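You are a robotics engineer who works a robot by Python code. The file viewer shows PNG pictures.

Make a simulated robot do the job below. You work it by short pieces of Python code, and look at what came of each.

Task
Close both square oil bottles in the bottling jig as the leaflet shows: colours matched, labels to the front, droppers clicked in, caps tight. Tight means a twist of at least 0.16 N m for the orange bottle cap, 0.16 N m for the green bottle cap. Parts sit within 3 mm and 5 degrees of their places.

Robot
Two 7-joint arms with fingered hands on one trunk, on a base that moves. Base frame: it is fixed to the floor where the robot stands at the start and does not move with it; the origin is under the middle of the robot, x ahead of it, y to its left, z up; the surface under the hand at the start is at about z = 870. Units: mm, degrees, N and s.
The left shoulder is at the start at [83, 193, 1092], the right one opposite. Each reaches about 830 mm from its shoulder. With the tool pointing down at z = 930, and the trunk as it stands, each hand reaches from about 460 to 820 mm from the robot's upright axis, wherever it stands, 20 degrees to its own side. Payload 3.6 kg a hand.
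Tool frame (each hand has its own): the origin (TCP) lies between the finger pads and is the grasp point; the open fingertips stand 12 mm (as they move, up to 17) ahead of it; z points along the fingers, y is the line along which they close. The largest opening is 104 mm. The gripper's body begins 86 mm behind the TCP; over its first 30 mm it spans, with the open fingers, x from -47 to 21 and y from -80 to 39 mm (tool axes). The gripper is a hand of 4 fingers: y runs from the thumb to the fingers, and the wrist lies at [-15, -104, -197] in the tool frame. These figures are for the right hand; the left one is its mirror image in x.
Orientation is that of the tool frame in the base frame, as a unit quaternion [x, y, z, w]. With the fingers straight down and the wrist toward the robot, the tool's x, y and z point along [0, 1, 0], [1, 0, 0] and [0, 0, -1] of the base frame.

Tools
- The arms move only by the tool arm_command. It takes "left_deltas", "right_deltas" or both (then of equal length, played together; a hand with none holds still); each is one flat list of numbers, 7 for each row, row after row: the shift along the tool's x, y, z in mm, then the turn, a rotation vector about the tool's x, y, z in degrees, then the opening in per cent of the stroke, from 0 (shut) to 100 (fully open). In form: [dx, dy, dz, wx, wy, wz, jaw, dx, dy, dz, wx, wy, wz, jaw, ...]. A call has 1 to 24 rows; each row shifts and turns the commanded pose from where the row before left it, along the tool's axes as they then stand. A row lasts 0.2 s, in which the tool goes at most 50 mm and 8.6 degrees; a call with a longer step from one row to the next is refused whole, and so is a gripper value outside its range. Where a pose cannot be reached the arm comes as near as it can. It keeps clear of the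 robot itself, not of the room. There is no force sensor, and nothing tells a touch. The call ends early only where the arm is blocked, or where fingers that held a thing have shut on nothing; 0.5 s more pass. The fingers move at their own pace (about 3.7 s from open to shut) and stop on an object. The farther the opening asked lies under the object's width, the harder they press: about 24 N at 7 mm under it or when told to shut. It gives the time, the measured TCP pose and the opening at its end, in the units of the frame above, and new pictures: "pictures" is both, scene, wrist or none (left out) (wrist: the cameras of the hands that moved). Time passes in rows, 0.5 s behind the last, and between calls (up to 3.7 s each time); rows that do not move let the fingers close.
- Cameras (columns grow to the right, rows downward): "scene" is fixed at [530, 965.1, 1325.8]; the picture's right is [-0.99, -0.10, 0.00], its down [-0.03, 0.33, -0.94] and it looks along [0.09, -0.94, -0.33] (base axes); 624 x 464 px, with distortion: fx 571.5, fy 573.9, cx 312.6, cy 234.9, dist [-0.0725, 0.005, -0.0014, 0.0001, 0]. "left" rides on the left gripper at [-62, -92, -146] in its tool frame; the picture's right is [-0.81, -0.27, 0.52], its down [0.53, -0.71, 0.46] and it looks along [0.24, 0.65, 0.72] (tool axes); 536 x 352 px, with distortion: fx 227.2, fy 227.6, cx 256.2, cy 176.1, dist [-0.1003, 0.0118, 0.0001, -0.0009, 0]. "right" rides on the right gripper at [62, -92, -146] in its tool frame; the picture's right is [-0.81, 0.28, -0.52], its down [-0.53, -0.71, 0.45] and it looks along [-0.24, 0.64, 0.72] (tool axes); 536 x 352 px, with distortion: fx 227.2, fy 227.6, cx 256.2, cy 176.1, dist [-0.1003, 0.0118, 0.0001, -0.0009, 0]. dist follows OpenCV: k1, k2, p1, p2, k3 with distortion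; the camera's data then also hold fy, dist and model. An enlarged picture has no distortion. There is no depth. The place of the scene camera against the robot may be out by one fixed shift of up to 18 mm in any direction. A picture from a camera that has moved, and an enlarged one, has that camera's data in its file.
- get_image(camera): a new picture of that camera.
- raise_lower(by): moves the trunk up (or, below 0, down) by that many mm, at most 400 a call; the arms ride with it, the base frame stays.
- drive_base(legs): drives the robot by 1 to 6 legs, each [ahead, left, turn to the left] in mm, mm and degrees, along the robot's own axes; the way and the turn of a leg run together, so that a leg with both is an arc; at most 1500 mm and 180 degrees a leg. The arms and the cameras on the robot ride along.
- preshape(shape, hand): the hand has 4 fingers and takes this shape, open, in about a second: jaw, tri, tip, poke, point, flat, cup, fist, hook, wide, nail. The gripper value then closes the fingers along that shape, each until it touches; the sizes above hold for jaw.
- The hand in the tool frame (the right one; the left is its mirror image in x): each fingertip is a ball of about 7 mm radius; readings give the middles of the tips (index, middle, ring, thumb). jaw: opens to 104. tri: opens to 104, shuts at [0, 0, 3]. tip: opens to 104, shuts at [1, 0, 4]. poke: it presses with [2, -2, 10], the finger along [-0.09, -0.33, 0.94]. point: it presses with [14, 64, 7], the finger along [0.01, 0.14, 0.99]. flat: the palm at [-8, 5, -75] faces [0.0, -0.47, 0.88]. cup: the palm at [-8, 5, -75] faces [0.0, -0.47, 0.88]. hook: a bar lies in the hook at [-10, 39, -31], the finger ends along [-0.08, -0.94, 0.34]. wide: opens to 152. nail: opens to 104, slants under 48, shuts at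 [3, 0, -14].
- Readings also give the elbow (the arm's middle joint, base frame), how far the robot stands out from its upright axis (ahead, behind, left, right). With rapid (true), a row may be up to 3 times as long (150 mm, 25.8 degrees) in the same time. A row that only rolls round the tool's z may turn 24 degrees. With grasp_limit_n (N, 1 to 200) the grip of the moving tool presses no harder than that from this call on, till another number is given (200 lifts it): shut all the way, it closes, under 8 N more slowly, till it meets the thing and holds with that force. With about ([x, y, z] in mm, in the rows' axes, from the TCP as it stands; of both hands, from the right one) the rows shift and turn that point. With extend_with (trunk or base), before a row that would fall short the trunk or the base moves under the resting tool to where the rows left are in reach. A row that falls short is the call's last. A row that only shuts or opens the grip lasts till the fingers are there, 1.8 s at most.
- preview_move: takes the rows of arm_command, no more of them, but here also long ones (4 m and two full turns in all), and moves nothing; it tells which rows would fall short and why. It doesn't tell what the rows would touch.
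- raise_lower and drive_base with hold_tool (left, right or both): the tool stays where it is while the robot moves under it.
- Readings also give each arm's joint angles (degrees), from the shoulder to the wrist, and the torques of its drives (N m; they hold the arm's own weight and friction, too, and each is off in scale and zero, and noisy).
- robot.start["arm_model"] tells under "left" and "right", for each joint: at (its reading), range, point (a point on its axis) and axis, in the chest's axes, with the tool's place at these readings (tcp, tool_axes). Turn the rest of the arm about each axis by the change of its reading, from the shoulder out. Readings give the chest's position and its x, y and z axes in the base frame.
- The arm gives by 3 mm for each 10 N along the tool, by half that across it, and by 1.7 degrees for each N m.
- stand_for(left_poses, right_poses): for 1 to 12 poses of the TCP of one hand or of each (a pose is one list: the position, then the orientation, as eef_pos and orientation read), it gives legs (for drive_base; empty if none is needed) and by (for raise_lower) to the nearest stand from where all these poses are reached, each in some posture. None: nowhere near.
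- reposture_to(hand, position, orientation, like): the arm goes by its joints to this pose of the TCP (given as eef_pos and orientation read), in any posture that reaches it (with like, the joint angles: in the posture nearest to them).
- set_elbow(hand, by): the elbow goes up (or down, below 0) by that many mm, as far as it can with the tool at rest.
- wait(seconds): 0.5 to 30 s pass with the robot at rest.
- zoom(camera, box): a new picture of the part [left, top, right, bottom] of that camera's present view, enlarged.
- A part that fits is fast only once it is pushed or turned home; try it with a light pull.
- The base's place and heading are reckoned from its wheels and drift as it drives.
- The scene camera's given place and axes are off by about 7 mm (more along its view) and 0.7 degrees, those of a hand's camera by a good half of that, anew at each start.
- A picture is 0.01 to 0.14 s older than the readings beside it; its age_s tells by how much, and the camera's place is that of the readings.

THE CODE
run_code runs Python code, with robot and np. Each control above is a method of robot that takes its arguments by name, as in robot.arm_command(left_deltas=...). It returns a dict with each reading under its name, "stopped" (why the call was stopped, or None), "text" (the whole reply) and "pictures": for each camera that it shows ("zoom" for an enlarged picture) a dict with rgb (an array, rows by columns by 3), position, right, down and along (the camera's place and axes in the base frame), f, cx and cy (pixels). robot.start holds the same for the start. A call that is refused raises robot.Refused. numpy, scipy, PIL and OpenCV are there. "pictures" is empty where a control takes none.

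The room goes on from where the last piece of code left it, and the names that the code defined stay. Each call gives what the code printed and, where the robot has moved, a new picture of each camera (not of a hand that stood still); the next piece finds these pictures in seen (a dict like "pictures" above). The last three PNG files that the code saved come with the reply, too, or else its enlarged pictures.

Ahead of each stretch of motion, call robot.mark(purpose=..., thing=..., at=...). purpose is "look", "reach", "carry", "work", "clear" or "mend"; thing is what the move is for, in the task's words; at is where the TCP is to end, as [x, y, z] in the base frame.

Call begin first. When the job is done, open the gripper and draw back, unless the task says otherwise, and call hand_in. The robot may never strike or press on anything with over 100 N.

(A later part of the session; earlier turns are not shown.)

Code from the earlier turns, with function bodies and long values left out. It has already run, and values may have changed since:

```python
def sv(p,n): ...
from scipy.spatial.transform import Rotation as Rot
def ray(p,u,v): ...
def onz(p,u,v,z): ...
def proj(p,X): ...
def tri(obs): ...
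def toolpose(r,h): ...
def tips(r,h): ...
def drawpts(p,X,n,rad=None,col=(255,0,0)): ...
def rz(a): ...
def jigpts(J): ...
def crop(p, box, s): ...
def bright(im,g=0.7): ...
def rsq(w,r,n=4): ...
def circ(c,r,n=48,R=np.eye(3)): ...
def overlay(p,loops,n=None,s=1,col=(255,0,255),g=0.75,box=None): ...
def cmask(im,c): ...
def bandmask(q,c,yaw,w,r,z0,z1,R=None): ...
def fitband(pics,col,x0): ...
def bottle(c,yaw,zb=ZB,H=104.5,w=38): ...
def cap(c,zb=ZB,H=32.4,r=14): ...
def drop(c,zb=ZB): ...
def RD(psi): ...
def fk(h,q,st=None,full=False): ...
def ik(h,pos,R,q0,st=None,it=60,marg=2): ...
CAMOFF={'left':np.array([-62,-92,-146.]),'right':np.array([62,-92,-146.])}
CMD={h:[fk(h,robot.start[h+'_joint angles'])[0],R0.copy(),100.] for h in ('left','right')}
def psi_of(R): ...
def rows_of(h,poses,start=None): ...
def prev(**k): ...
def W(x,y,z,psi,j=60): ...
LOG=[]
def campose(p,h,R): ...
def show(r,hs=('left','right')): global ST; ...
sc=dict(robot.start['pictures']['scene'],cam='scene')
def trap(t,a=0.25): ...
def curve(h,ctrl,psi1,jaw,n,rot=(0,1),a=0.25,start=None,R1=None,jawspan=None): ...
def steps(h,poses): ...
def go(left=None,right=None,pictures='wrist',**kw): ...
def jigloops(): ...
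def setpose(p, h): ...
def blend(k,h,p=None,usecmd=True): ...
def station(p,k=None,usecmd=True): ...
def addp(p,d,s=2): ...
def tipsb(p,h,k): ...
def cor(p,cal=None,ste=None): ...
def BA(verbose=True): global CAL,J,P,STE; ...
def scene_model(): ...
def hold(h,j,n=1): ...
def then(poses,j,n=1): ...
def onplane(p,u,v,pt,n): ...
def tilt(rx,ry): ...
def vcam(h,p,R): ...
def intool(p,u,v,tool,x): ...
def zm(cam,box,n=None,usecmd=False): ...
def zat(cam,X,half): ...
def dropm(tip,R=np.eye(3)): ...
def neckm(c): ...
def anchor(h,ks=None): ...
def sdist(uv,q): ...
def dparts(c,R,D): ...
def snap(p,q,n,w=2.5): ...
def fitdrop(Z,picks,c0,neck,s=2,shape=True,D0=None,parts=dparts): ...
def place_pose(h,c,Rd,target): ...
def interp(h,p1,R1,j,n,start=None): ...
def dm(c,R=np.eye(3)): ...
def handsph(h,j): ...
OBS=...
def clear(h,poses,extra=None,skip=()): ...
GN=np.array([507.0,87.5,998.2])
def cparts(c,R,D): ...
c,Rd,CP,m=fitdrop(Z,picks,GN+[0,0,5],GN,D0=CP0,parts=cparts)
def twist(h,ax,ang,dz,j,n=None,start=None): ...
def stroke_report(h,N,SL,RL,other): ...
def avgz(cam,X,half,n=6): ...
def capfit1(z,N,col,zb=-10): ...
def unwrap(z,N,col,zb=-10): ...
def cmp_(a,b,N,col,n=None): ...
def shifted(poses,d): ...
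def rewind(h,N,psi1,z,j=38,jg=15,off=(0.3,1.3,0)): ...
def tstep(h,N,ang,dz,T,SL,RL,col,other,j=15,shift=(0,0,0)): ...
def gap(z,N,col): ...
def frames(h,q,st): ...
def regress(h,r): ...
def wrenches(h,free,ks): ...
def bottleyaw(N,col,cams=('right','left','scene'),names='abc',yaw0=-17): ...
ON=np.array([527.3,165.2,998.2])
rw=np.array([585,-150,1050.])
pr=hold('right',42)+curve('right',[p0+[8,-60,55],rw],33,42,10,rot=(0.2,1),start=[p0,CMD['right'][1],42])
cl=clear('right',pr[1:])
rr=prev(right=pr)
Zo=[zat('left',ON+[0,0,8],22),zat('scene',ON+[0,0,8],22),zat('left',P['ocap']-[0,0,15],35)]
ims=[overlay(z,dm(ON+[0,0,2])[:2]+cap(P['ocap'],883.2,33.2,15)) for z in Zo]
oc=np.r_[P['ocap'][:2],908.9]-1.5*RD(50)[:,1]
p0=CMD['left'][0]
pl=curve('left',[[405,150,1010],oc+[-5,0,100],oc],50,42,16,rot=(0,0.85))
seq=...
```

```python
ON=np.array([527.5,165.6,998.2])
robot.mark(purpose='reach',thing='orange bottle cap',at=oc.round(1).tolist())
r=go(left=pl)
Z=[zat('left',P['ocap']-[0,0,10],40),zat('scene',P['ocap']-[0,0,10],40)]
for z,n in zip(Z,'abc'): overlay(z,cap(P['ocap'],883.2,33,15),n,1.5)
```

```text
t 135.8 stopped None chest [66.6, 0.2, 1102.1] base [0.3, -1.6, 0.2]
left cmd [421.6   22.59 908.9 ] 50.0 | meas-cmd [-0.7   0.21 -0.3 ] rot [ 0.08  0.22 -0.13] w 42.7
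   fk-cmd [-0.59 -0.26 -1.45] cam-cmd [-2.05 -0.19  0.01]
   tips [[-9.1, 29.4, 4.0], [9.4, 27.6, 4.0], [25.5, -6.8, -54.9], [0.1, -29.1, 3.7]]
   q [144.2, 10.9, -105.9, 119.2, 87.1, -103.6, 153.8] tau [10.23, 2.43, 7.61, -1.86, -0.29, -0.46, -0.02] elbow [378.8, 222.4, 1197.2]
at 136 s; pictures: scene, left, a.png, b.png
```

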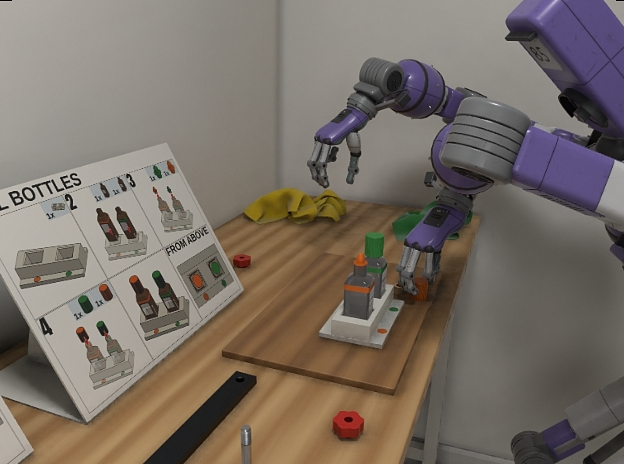

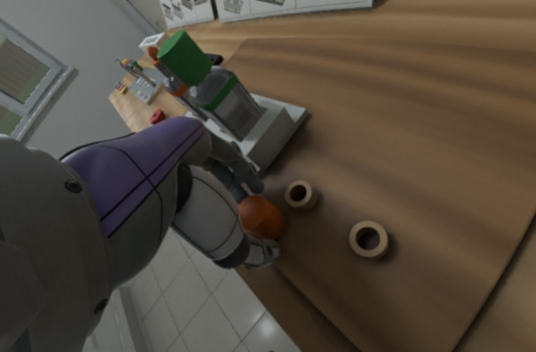

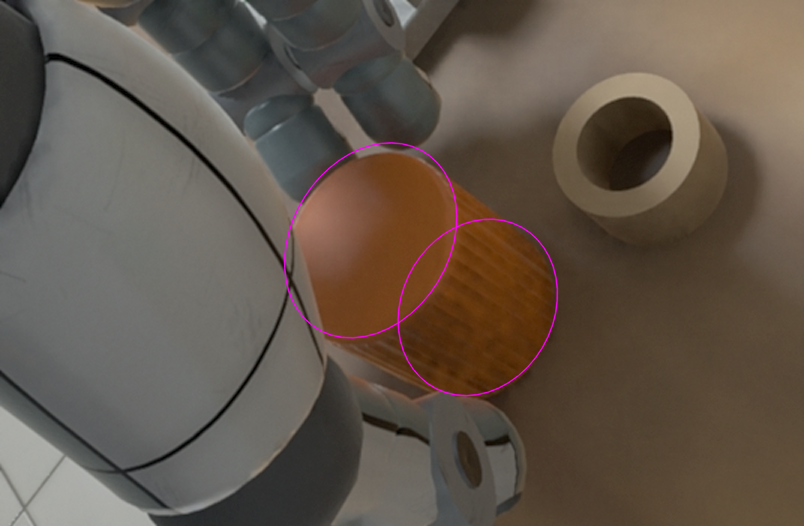

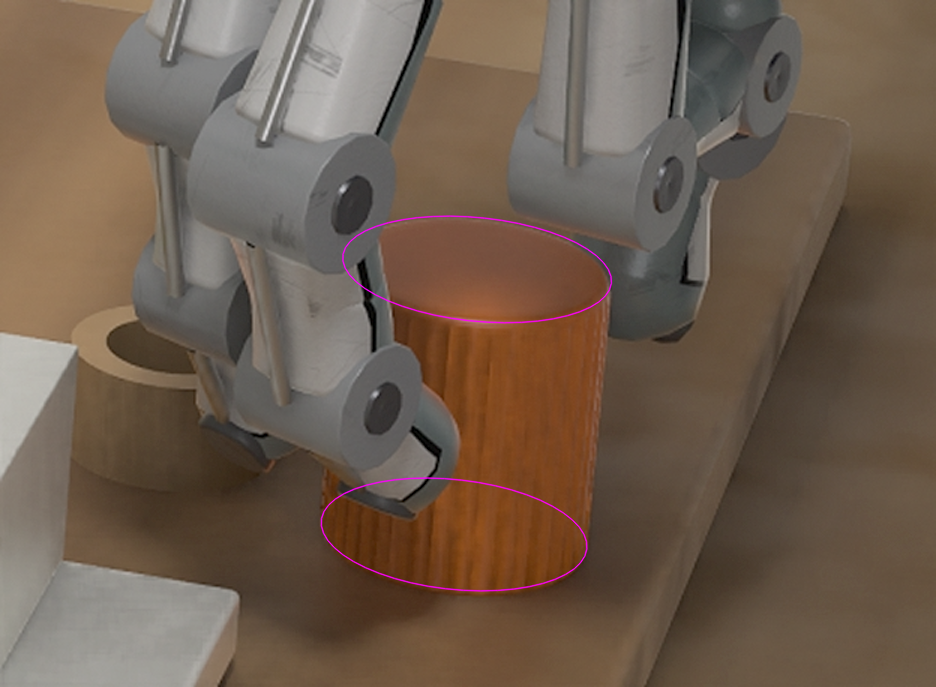

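```python
p0=oc+[0.5,-0.3,0.3]
r=go(left=[(p0,RD(50),36),(p0,RD(50),18)],grasp_limit_n=15)
Z=[zat('left',P['ocap']-[0,0,10],40),zat('scene',P['ocap']-[0,0,10],40)]
for z,n in zip(Z,'abc'): overlay(z,cap(P['ocap'],883.2,33,15),n,1.5)
OBS.pop('ocap')
och=np.r_[ON[:2],1048]-RD(122)@[0,2.0,0]
pl=curve('left',[p0+[-5,0,165],och+[-35,-15,45],och],122,18,15,rot=(0.15,0.95))
pl=pl[:-1]+[(och-[0,0,d],RD(122),18) for d in (3,10,16,19)]
cl=clear('left',pl[:-3],np.array([[x,2+y,20,6] for x,y in ((10,0),(-10,0),(0,10),(0,-10),(7,7),(-7,7),(7,-7),(-7,-7))]));print(steps('left',pl),cl,[p.round().tolist() for p,_,_ in pl])
rr=prev(left=pl)
```

```text
t 137.8 stopped None chest [66.6, 0.2, 1102.1] base [0.3, -1.6, 0.2]
left cmd [422.1   22.29 909.2 ] 50.0 | meas-cmd [-1.    0.01 -0.2 ] rot [ 0.08  0.22 -0.13] w 23.7
   fk-cmd [-0.12  0.32 -1.45] cam-cmd [ 0.25  0.51 -0.19]
   tips [[-9.2, 17.4, 4.1], [8.7, 18.6, 3.1], [24.6, -7.6, -61.3], [-0.2, -18.8, 3.4]]
   q [144.2, 11.0, -105.9, 119.1, 87.0, -103.6, 153.6] tau [10.24, 1.76, 7.53, -2.19, -0.24, -0.47, -0.06] elbow [376.7, 228.1, 1195.7]
(np.float64(25.5), np.float64(6.82)) {'gbody': 22.5, 'gnoz': 22.9, 'obody': 47.0, 'onoz': 4.0, 'ring1': 9.4, 'ring2': 54.8, 'jig': 12.2} [[422.0, 22.0, 913.0], [422.0, 23.0, 923.0], [422.0, 24.0, 940.0], [424.0, 27.0, 963.0], [427.0, 34.0, 987.0], [433.0, 44.0, 1010.0], [441.0, 57.0, 1030.0], [451.0, 73.0, 1047.0], [463.0, 92.0, 1060.0], [477.0, 112.0, 1067.0], [493.0, 131.0, 1069.0], [509.0, 149.0, 1065.0], [520.0, 159.0, 1057.0], [527.0, 163.0, 1051.0], [529.0, 164.0, 1045.0], [529.0, 164.0, 1038.0], [529.0, 164.0, 1032.0], [529.0, 164.0, 1029.0]]
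every row is in reach
left fingertips at the last pose, as now bent (base frame): [[527.0, 184.0, 1026.0], [511.0, 175.0, 1027.0], [511.0, 144.0, 1091.0], [538.0, 148.0, 1027.0]]
at 138 s; pictures: scene, left, a.png, b.png
```

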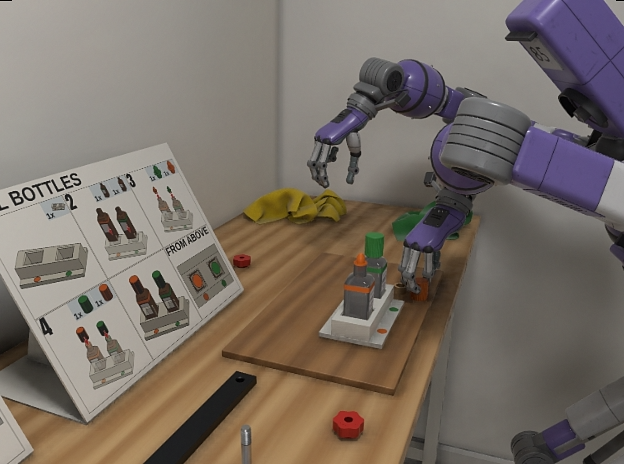

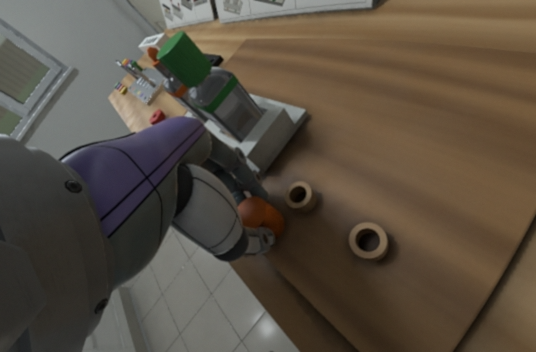

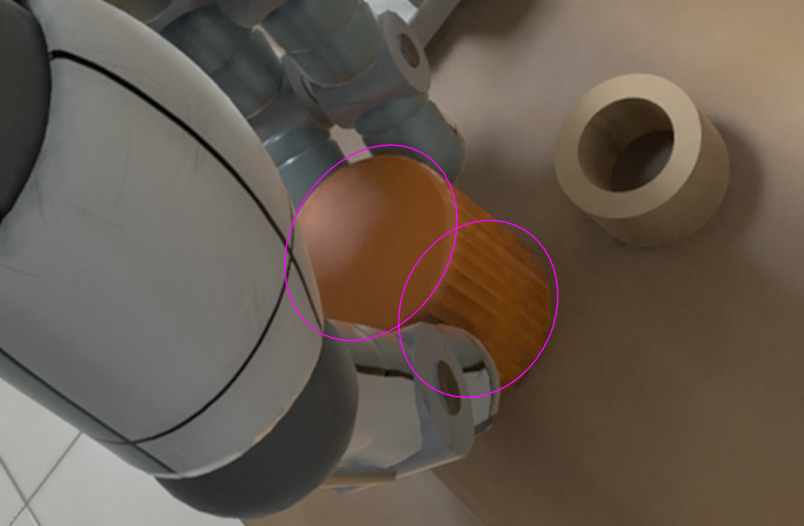

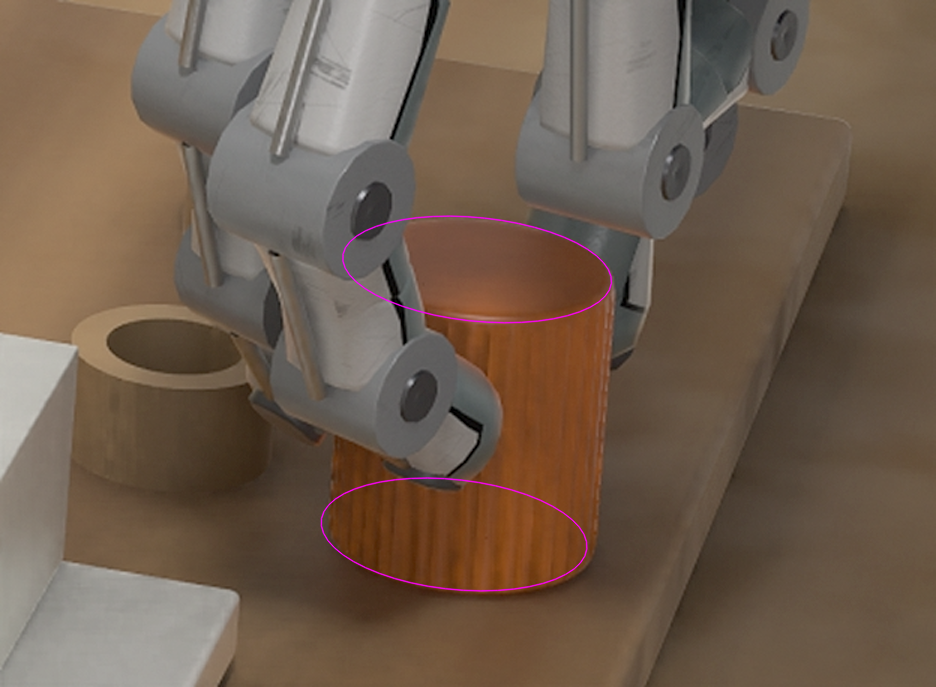

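```python
robot.mark(purpose='carry',thing='orange bottle cap',at=np.r_[och[:2],1015].round(1).tolist())
pl=shifted(pl,RD(122)@[0,1.0,0])
r=go(left=pl)
Z=[zat(cm,ON+[0,0,10],36) for cm in ('left','right','scene')]
for z,n in zip(Z,'abc'): overlay(z,[],n,2)
```

```text
t 141.9 stopped None chest [66.6, 0.2, 1101.8] base [0.3, -1.6, 0.2]
left cmd [ 528.03  164.75 1029.  ] 122.0 | meas-cmd [ 1.57 -0.55  1.6 ] rot [ 0.13 -0.44 -0.06] w 22.9
   fk-cmd [ 0.6  -0.06  0.26] cam-cmd [0.01 0.25 1.93]
   tips [[-9.2, 17.4, 4.1], [9.3, 18.9, 3.8], [25.6, -4.6, -66.4], [-1.1, -18.1, 2.4]]
   q [161.2, 12.2, -131.2, 71.8, 124.3, -112.9, 161.2] tau [12.56, 1.48, 5.34, -5.01, -0.2, -0.53, -0.06] elbow [339.9, 237.9, 1268.6]
at 142 s; pictures: scene, left, a.png, b.png, c.png
```

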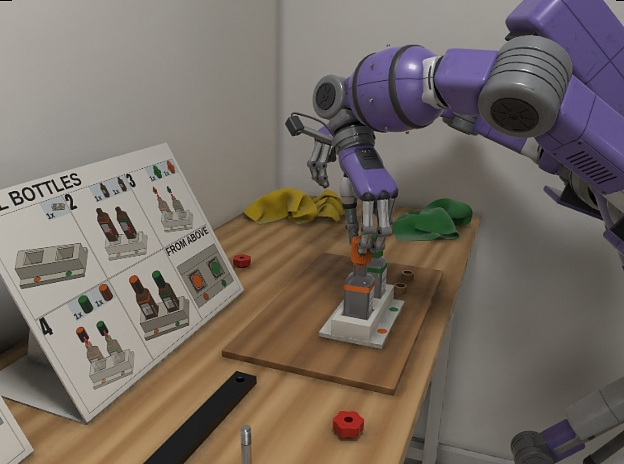

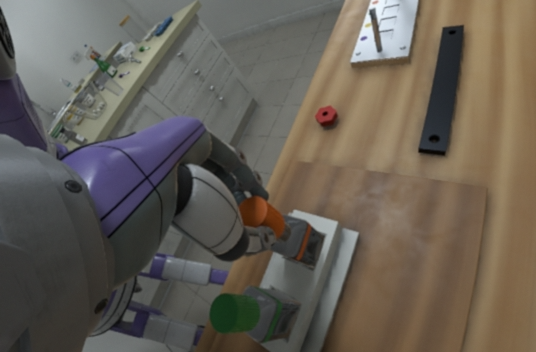

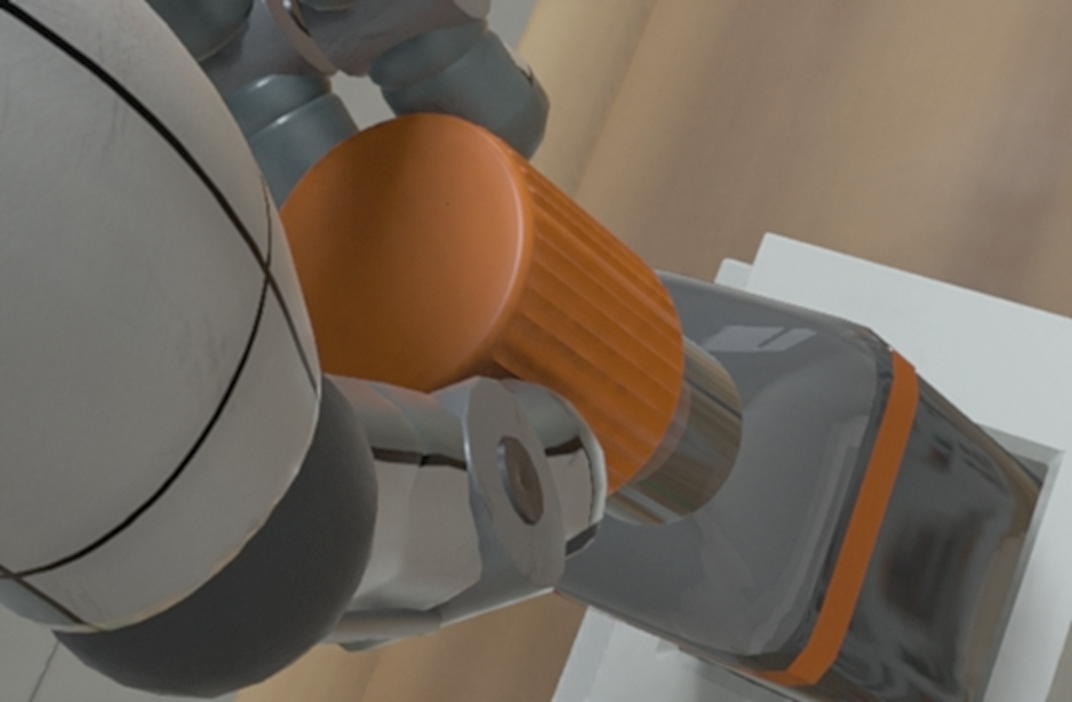

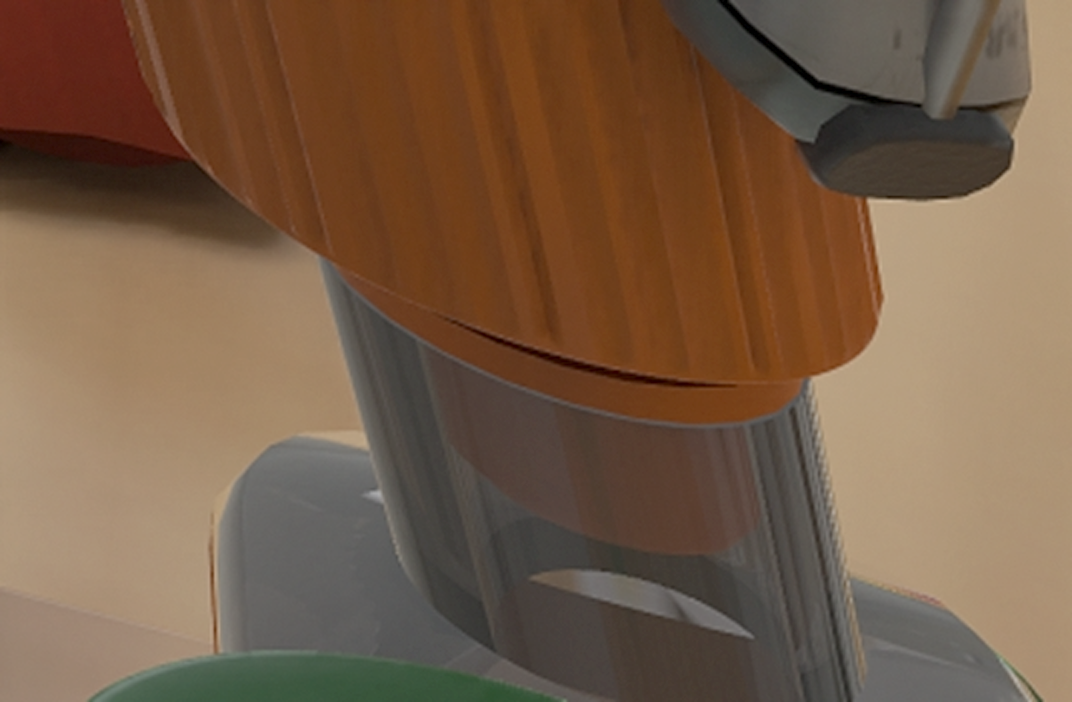

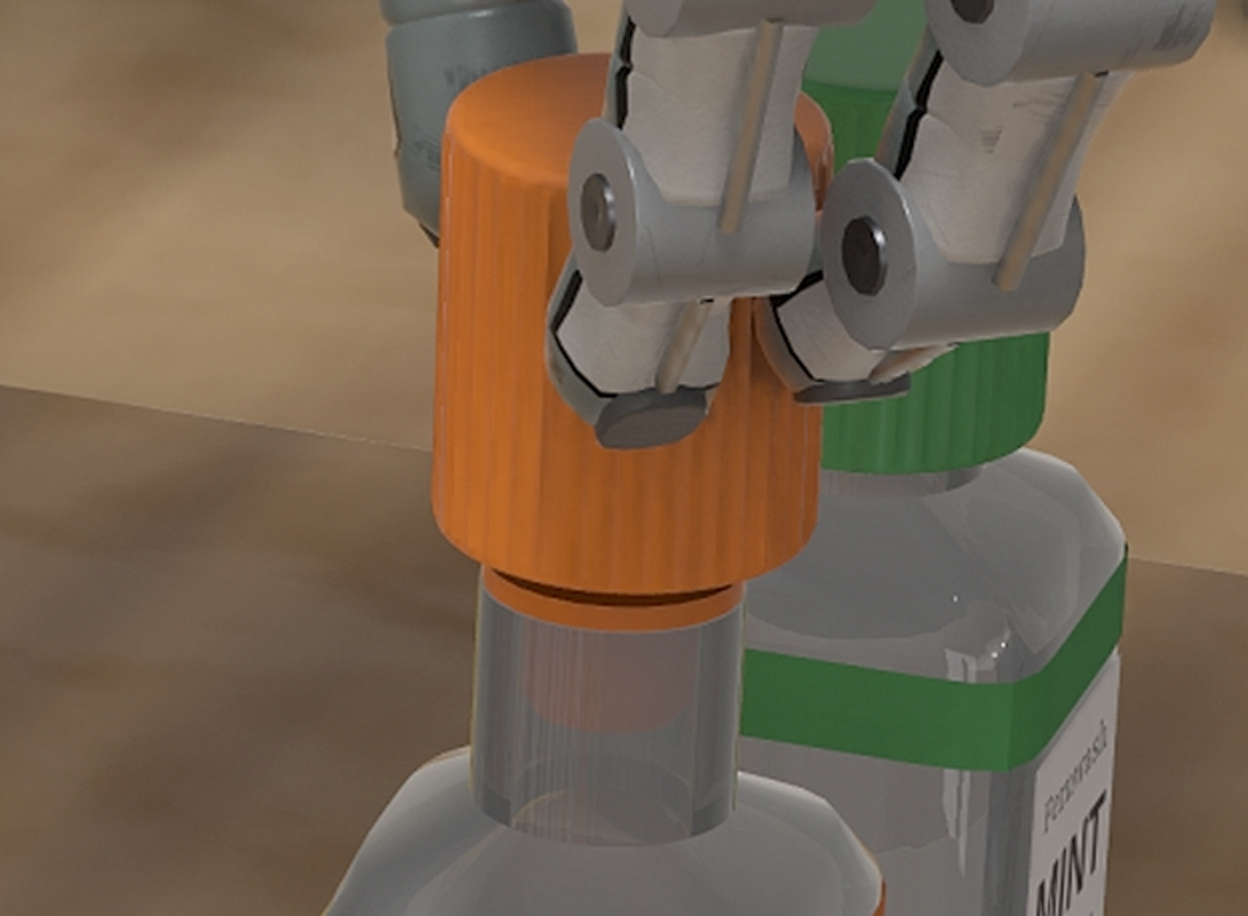

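```python
picks=[dict(hull=[(300,182),(350,136),(425,112),(480,127),(545,177),(610,232),(660,279),(684,350),(676,410),(650,458),(620,487)],nh=[(710,355),(735,385),(742,430),(728,478),(695,511),(650,525)]),
dict(hull=[(127,30),(150,90),(200,167),(280,231),(400,298),(520,345),(650,376),(780,386),(860,355),(883,300),(873,230)],no=[(390,318),(490,374),(600,411),(700,425),(780,413)],nh=[(340,330),(375,470),(440,612),(500,656),(822,460),(845,580)]),
dict(hull=[(442,150),(437,300),(432,480),(445,535),(520,579),(620,594),(720,587),(795,559),(819,510),(822,440),(460,93),(520,62),(580,53),(825,113)],no=[(530,618),(620,632),(700,623)],nh=[(476,640),(471,740),(743,630),(738,740),(620,847),(520,831),(700,835)])]
c,Rd,_,m=fitdrop(Z,picks,ON+[0,0,5],ON,D0=CP,parts=cparts)
t,Rm=blend(len(LOG)-1,'left',Z[0],False)
print('axis',Rd[:,2]);print('in cmd tool',CMD['left'][1].T@Rd[:,2],CMD['left'][1].T@(c-CMD['left'][0]),'in measured tool',Rm.T@Rd[:,2],Rm.T@(c-t))
```

```text
cost 22.1 73 c-neck [-0.67 -0.41  5.37] tilt [-1.22  0.56] sd [0.07 0.17 0.09 0.39 0.25] off [-0.18  0.67  0.11 -0.18 -0.11 -0.24]
{'r': 15.04, 'H': 33.56, 'rn': 10.43, 'ri': 7.0}
axis [0.01 0.02 1.  ]
in cmd tool [-0.02  0.01 -1.  ] [ 0.79  1.01 25.43] in measured tool [-0.03  0.01 -1.  ] [ 1.47  1.44 26.48]
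at 142 s; pictures: none, as the robot has not moved
```

```python
p1,R4_=place_pose('left',c,Rd,ON+[0,0,3.6])
r=go(left=interp('left',p1,R4_,18,2)+[(p1-[0,0,d],R4_,18) for d in (1.5,4,7,10,12,13.4)])
Z=[zat(cm,ON+[0,0,5],36) for cm in ('left','scene')]
for z,n in zip(Z,'abc'): overlay(z,cap(ON,ON[2]-8,33.3,15),n,1.5)
SO=[zat('scene',ON,30)];RO=[zm('left',[217,180,297,250])];TO=[(avgz('scene',ON+[0,0,2],26),)];print(gap(TO[-1][0],ON,'o'))
```

```text
t 143.8 stopped None chest [66.4, 0.1, 1101.8] base [0.3, -1.6, 0.2]
left cmd [ 528.46  164.62 1013.82] 122.0 | meas-cmd [ 0.04 -0.62  1.28] rot [-0.06 -0.18 -0.06] w 23.6
   fk-cmd [ 0.17 -0.04  0.78] cam-cmd [-0.55  0.23  2.53]
   tips [[-9.2, 17.4, 4.1], [9.0, 19.4, 2.9], [25.6, -4.6, -66.4], [-1.1, -18.1, 2.4]]
   q [160.1, 12.1, -131.5, 73.4, 123.4, -111.4, 163.1] tau [11.31, 1.21, 4.98, -4.17, 0.02, -0.33, -0.11] elbow [341.2, 235.5, 1264.7]
8.15
at 144 s; pictures: scene, left, a.png, b.png
```

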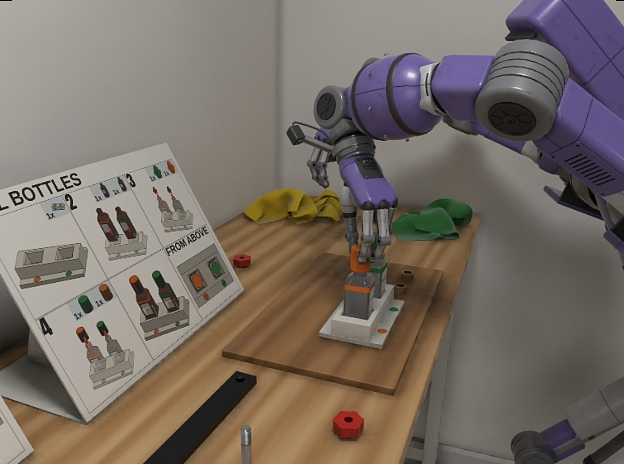

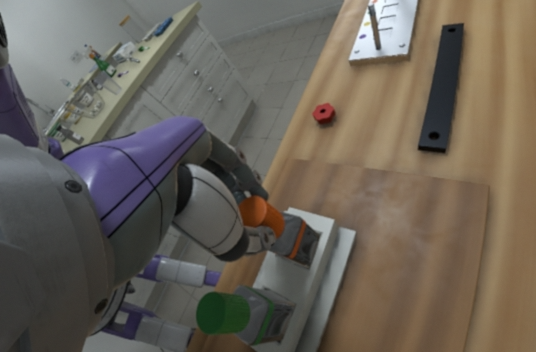

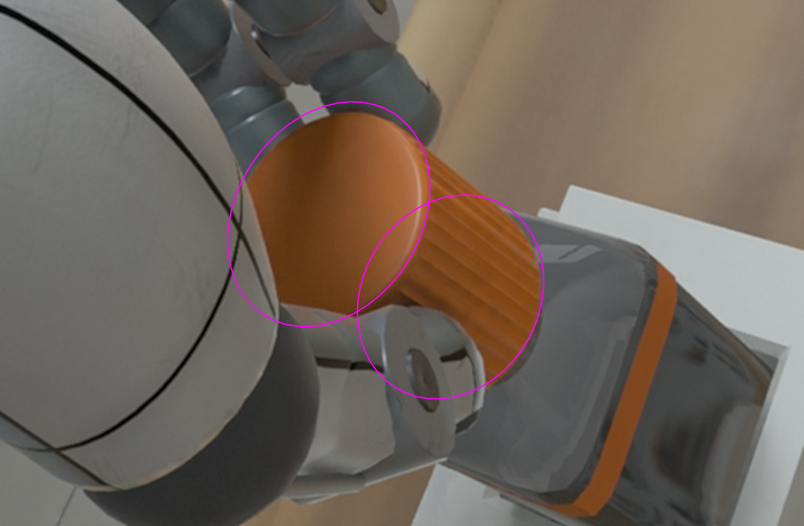

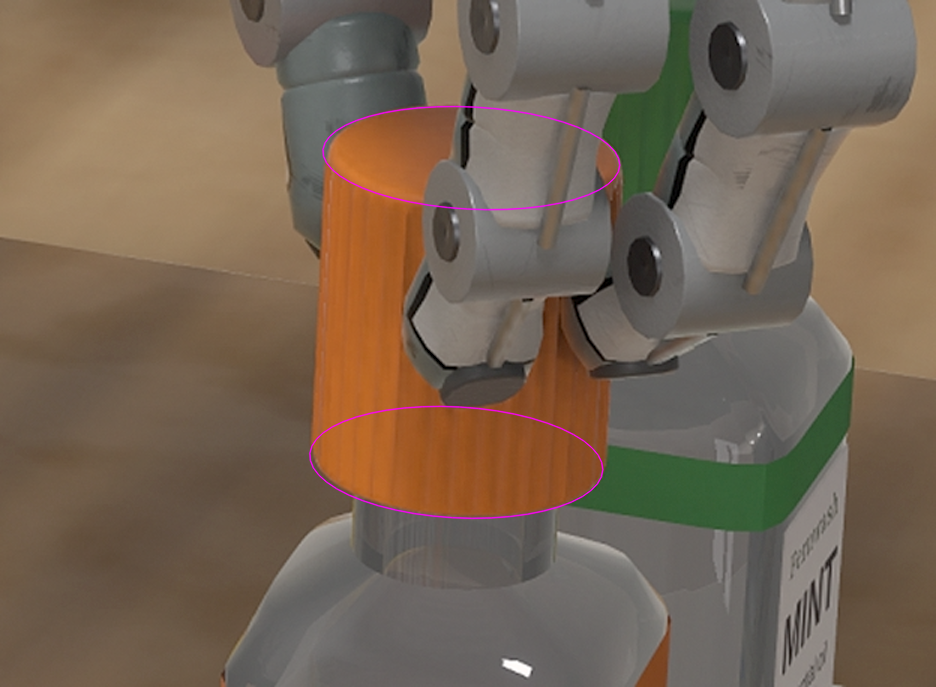

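```python
AX=CMD['left'][0]+CMD['left'][1]@[0.9,1.0,25.8];print(AX)
pa=twist('left',AX,-130,-1.0,18);pb=twist('left',AX,-130,-1.0,18,start=pa[-1])
print(clear('left',pa+pb,skip=('onoz',)))
rr=prev(left=(pa+pb)[1::2])
def orep():
    SO.append(zat('scene',ON,30));RO.append(zm('left',[217,180,297,250]));TO.append((avgz('scene',ON+[0,0,2],26),))
    sv(np.hstack([overlay(z,cap(ON,ON[2]-8,33.3,15)) for z in SO[-2:]]),'a')
    sv(np.hstack([overlay(z,[]) for z in RO[-2:]]),'b')
    try: print('gaps',[gap(t[0],ON,'o') for t in TO])
    except Exception as e: print(e)
if 'short' not in rr['text']:
    robot.mark(purpose='work',thing='orange bottle cap',at=pb[-1][0].round(1).tolist())
    r=go(left=pa);orep()
    dev=np.array(r['left_eef_pos'])-CMD['left'][0]
    if not r['stopped'] and np.abs(dev).max()<3.5 and gap(TO[-1][0],ON,'o')<7.6:
        r=go(left=pb);orep()
```

```text
[527.41 165.54 988.03]
{'gbody': 44.2, 'gnoz': 13.6, 'obody': 27.6, 'ring1': 173.0, 'ring2': 217.9, 'jig': 81.3}
every row is in reach
left fingertips at the last pose, as now bent (base frame): [[508.0, 162.0, 1009.0], [520.0, 147.0, 1010.0], [549.0, 150.0, 1078.0], [540.0, 180.0, 1010.0]]
t 147.5 stopped None chest [66.3, 0.1, 1102.0] base [0.3, -1.6, 0.2]
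left cmd [ 526.04  165.34 1012.82] -8.0 | meas-cmd [-0.34 -0.64  2.38] rot [ 0.16 -0.48  0.14] w 24.3
   fk-cmd [ 0.66 -0.53  1.26] cam-cmd [-0.42 -0.17  2.18]
   tips [[-9.2, 17.4, 4.1], [9.0, 19.4, 2.9], [25.6, -4.6, -66.4], [0.7, -17.6, 2.2]]
   q [147.7, 56.5, -96.6, 118.3, 77.5, -73.1, 57.6] tau [7.8, -1.46, 7.34, -2.59, -0.24, 0.01, -0.18] elbow [263.7, 434.6, 1171.9]
gaps [8.15, 7.12]
t 151.4 stopped None chest [65.8, 0.2, 1104.1] base [0.3, -1.6, 0.2]
left cmd [ 528.14  166.73 1011.82] -138.0 | meas-cmd [-0.04  0.17  1.48] rot [-0.29 -0.07  0.21] w 24.3
   fk-cmd [-0.13 -0.31  1.84] cam-cmd [-0.18 -0.84  2.99]
   tips [[-9.2, 17.4, 4.1], [9.0, 19.4, 2.9], [25.6, -4.6, -66.4], [0.7, -17.6, 2.2]]
   q [131.3, 31.5, -81.9, 59.1, 128.8, -114.0, -96.0] tau [12.31, -0.91, 5.7, -0.03, -0.03, -0.04, -0.19] elbow [358.0, 329.1, 1136.8]
gaps [8.15, 7.12, 6.02]
at 151 s; pictures: scene, left, a.png, b.png
```

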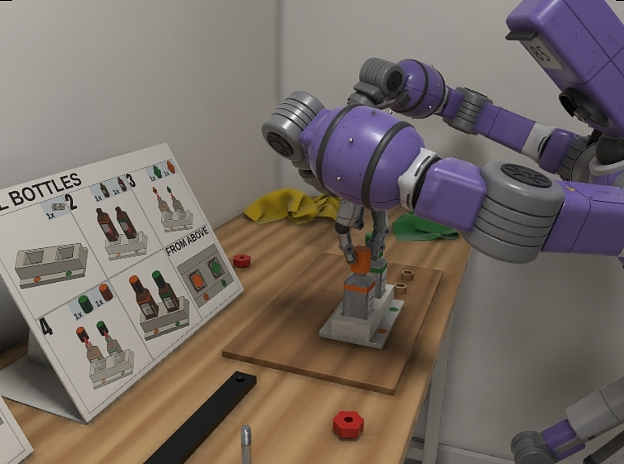

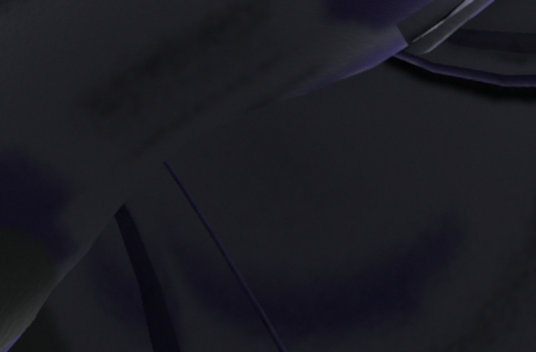

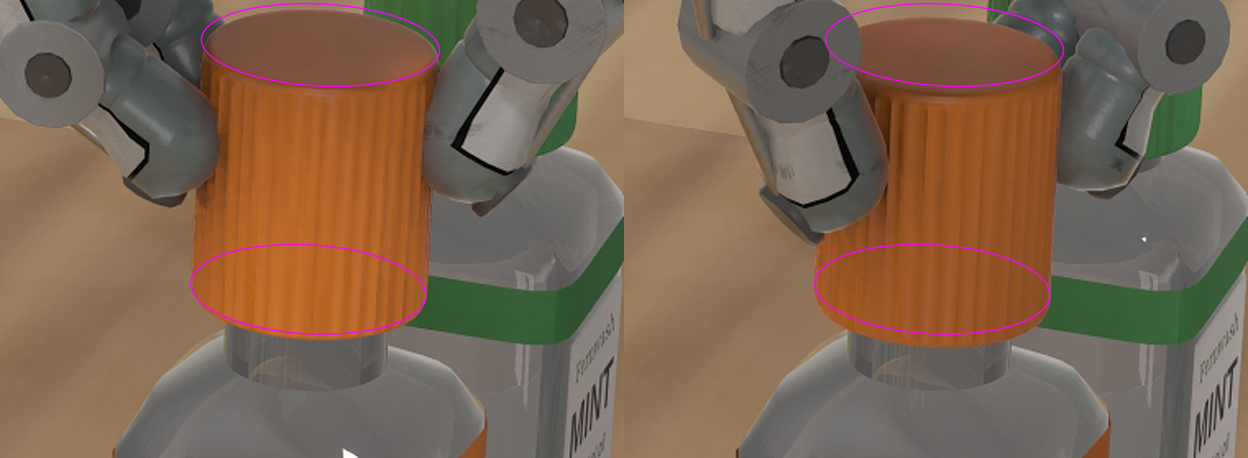

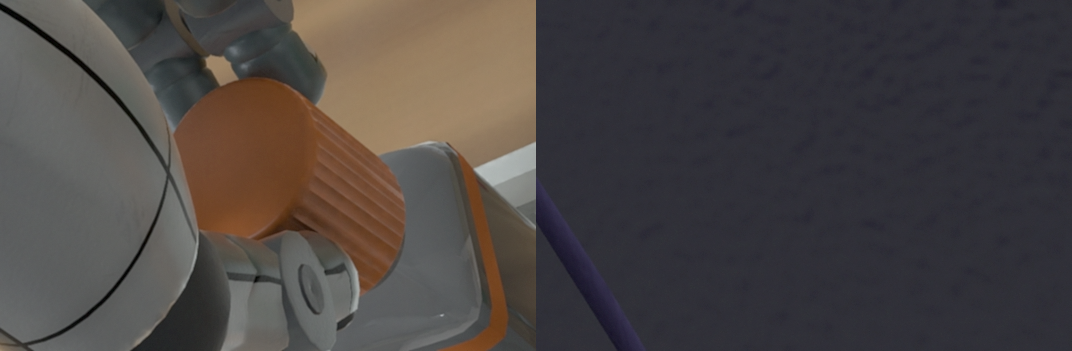

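```python
def camgap(q,st):
    p,R,O,A=fk('left',q,st,True); cpos=p+R@CAMOFF['left']; w=O[5]; a=A[4]
    s=(cpos-w)@a; return s,np.linalg.norm(cpos-w-s*a),w,a,cpos
s,d,w,a,cp=camgap(ST['left_joint angles'],ST);print(s,d)
for s_ in (80,90,100,110,120): print(s_,proj(cor(sc),w+s_*a),52*((w+s_*a-sc['position'])@sc['along'])/571.5)
qs={-8:[147.7,56.5,-96.6,118.3,77.5,-73.1,57.6],-138:ST['left_joint angles']}
for psi in range(-60,-140,-10):
    u=(psi+8)/-130; q0=np.array(qs[-8])*(1-u)+np.array(qs[-138])*u
    q,e1,e2=ik('left',np.r_[ON[:2],1010],RD(psi),q0,ST,it=10,marg=0); s,d,w,a,cp=camgap(q,ST)
    print(psi,q.round(),round(e1,1),round(s),round(d),round(np.linalg.norm(cp-w-100*a)))
print([l for l in ST['text'].split('\n') if 'allow' in l])
```

```text
87.62783704580018 31.991357828825574
80 [[346.   147.72]] 64.37435627003097
90 [[352.7  150.65]] 63.98559185155825
100 [[359.47 153.63]] 63.59682743308555
110 [[366.33 156.64]] 63.20806301461283
120 [[373.28 159.69]] 62.81929859614012
-60 [132.  57. -82. 101. 108. -69. -15.] 0.0 21 91 121
-70 [131.  55. -80.  96. 113. -73. -28.] 0.0 38 85 105
-80 [129.  53. -78.  91. 118. -78. -40.] 0.0 54 76 89
-90 [129.  50. -77.  86. 121. -84. -50.] 0.0 67 65 73
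-100 [128.  46. -77.  80. 124. -90. -60.] 0.0 77 53 58
-110 [129.  43. -78.  75. 126. -96. -70.] 0.0 84 41 44
-120 [ 129.   39.  -79.   70.  127. -102.  -79.] 0.0 88 31 34
-130 [ 130.   35.  -80.   65.  128. -108.  -89.] 0.0 89 29 31
["left joints allow a turn about the tool's z of: [40.0, -280.0]"]
at 151 s; pictures: none, as the robot has not moved
```

```python
def rewind2(h,N,psi1,z,j=38,jg=15,off=(-0.2,1.0,0),step=14):
    p0,Rs,_=CMD[h]; psi0=psi_of(Rs); T0=Rot.from_matrix(RD(psi0).T@Rs).as_rotvec(); pc=np.r_[N[:2],z]
    out=hold(h,j)
    for u,a in ((0.33,4),(0.67,12),(1,20)): out.append((p0+(pc-p0)*u,RD(psi0+a)@Rot.from_rotvec(T0*(1-u)).as_matrix(),j))
    n=int(np.ceil((psi1-psi0-32)/step))
    out+=[(pc,RD(a),j) for a in np.linspace(psi0+20,psi1-12,n+1)[1:]]
    pe=pc-RD(psi1)@np.array(off)
    out+=[((pc+pe)/2,RD(psi1-4),j),(pe,RD(psi1),j),(pe,RD(psi1),jg)]
    return out
pl=rewind2('left',ON,110,1011.5,jg=18);print(len(pl),clear('left',pl,skip=('onoz',)))
rr=prev(left=pl)
if 'short' not in rr['text']:
    r=go(left=pl);orep()
    if not r['stopped'] and 'short' not in r['text'] and 19<r['left_gripper_width']<27:
        pl=twist('left',ON,-190,-2.0,18);rr=prev(left=pl)
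        if 'short' not in rr['text']: r=go(left=pl);orep()
```

```text
23 {'gbody': 36.7, 'gnoz': 13.5, 'obody': 27.5, 'ring1': 170.2, 'ring2': 217.7, 'jig': 81.1}
every row is in reach
left fingertips at the last pose, as now bent (base frame): [[530.0, 185.0, 1007.0], [513.0, 180.0, 1008.0], [506.0, 152.0, 1077.0], [534.0, 148.0, 1009.0]]
t 158.3 stopped None chest [66.1, -0.4, 1103.7] base [0.3, -1.6, 0.2]
left cmd [ 527.65  164.59 1011.5 ] 110.0 | meas-cmd [ 0.75 -0.09 -1.6 ] rot [ 0.02 -0.11 -0.19] w 23.7
   fk-cmd [ 0.16 -0.17 -0.17] cam-cmd [-0.08  1.1  -1.35]
   tips [[-8.2, 16.6, 3.6], [10.5, 18.8, 2.7], [24.6, -7.2, -60.8], [0.3, -18.9, 2.9]]
   q [155.3, 18.3, -119.3, 79.8, 110.6, -114.8, 158.6] tau [13.17, 0.3, 6.99, -4.14, -0.23, -0.66, -0.07] elbow [348.4, 264.7, 1241.1]
gaps [8.15, 7.12, 6.02, 6.07]
every row is in reach
left fingertips at the last pose, as now bent (base frame): [[522.0, 148.0, 1005.0], [540.0, 150.0, 1006.0], [551.0, 177.0, 1069.0], [524.0, 185.0, 1006.0]]
t 163.5 stopped None chest [66.6, -0.6, 1100.6] base [0.3, -1.6, 0.2]
left cmd [ 527.52  166.62 1009.5 ] -80.0 | meas-cmd [ 0.18 -0.52 -1.2 ] rot [-0.22 -0.13  0.1 ] w 23.7
   fk-cmd [ 0.09 -0.97  0.24] cam-cmd [-1.21 -0.18  0.29]
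   tips [[-8.5, 16.3, 2.5], [8.8, 17.5, 3.1], [25.0, -3.6, -66.5], [1.0, -20.2, 2.9]]
   q [135.8, 53.3, -86.7, 91.0, 122.2, -74.7, -41.6] tau [10.94, -1.31, 9.72, -1.98, 0.22, 0.34, -0.11] elbow [288.1, 424.1, 1134.1]
gaps [8.15, 7.12, 6.02, 6.07, 4.31]
at 163 s; pictures: scene, left, a.png, b.png
```

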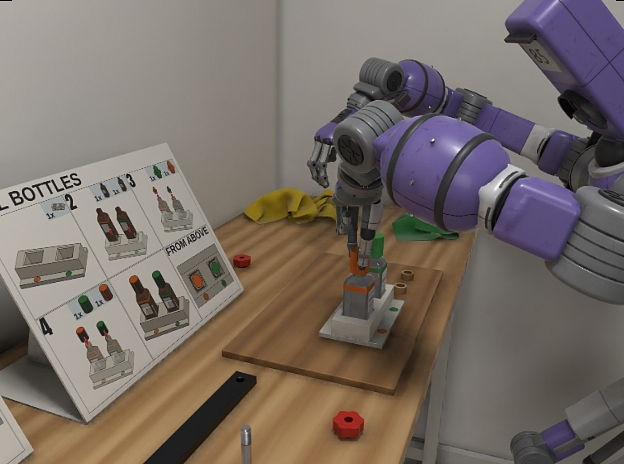

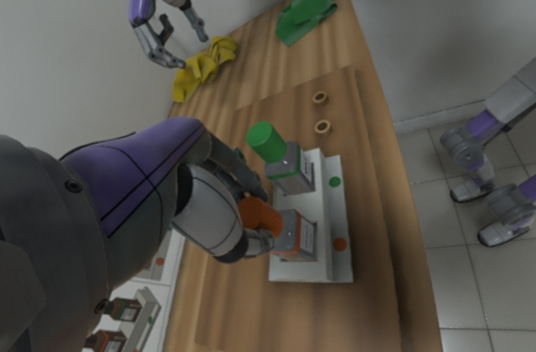

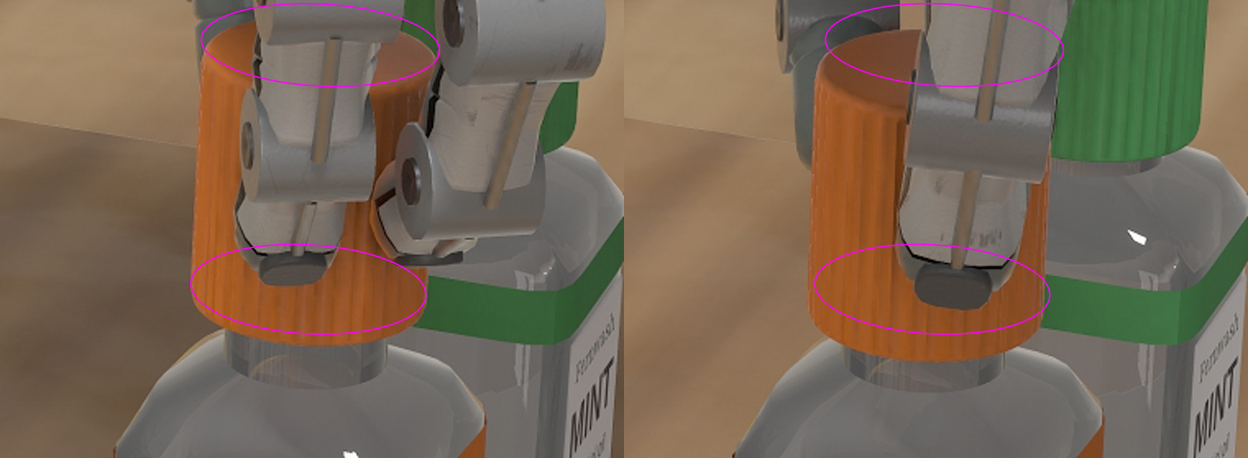

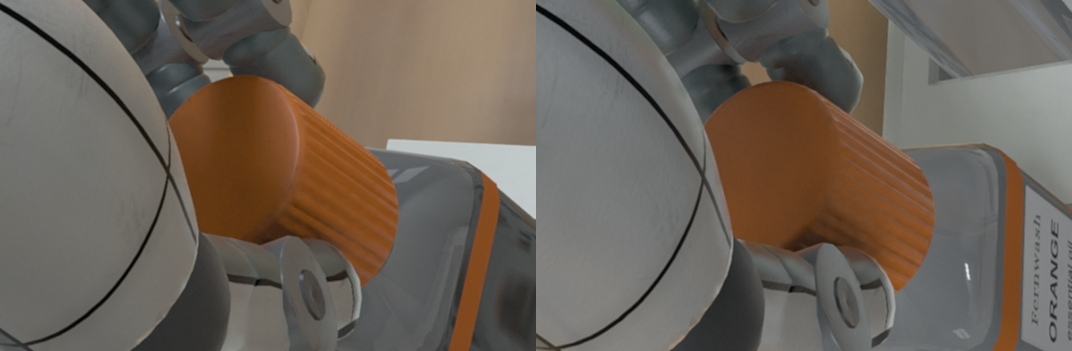

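```python
pl=rewind2('left',ON,110,1009.7,jg=18)
rr=prev(left=pl)
if 'short' not in rr['text']:
    r=go(left=pl);orep()
    if not r['stopped'] and 'short' not in r['text'] and 19<r['left_gripper_width']<27:
        pl=twist('left',ON,-190,-2.0,18);rr=prev(left=pl)
        if 'short' not in rr['text']: r=go(left=pl);orep()
```

```text
every row is in reach
left fingertips at the last pose, as now bent (base frame): [[530.0, 182.0, 1006.0], [513.0, 177.0, 1006.0], [505.0, 152.0, 1075.0], [533.0, 145.0, 1006.0]]
t 169.6 stopped None chest [66.2, 0.1, 1101.3] base [0.3, -1.6, 0.2]
left cmd [ 527.65  164.59 1009.7 ] 110.0 | meas-cmd [-0.65 -1.39 -0.5 ] rot [0.11 0.02 0.15] w 23.7
   fk-cmd [-0.58 -0.13 -1.8 ] cam-cmd [ 1.   -0.39 -1.44]
   tips [[-9.5, 18.9, 4.1], [9.8, 18.8, 2.9], [24.9, -7.0, -59.6], [-1.6, -17.9, 2.0]]
   q [155.4, 18.2, -119.6, 79.9, 111.0, -114.6, 158.9] tau [12.84, 0.63, 6.99, -4.21, -0.23, -0.68, -0.05] elbow [349.0, 268.9, 1244.1]
gaps [8.15, 7.12, 6.02, 6.07, 4.31, 4.32]
every row is in reach
left fingertips at the last pose, as now bent (base frame): [[521.0, 145.0, 1003.0], [540.0, 149.0, 1004.0], [550.0, 177.0, 1067.0], [523.0, 183.0, 1005.0]]
t 174.8 stopped None chest [66.9, -0.1, 1100.9] base [0.3, -1.6, 0.2]
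left cmd [ 527.52  166.62 1007.7 ] -80.0 | meas-cmd [-1.02 -2.02 -0.4 ] rot [ 0.02 -0.23  0.21] w 23.0
   fk-cmd [-0.22 -0.78 -0.05] cam-cmd [-1.41 -0.92 -0.42]
   tips [[-9.5, 18.9, 4.1], [8.4, 18.1, 4.4], [25.4, -3.7, -65.0], [-0.1, -17.6, 2.8]]
   q [136.2, 53.5, -87.6, 91.6, 122.1, -74.0, -41.4] tau [10.6, -2.08, 9.59, -1.1, 0.47, 0.43, 0.01] elbow [285.0, 424.9, 1137.9]
gaps [8.15, 7.12, 6.02, 6.07, 4.31, 4.32, 2.95]
at 175 s; pictures: scene, a.png, b.png
```

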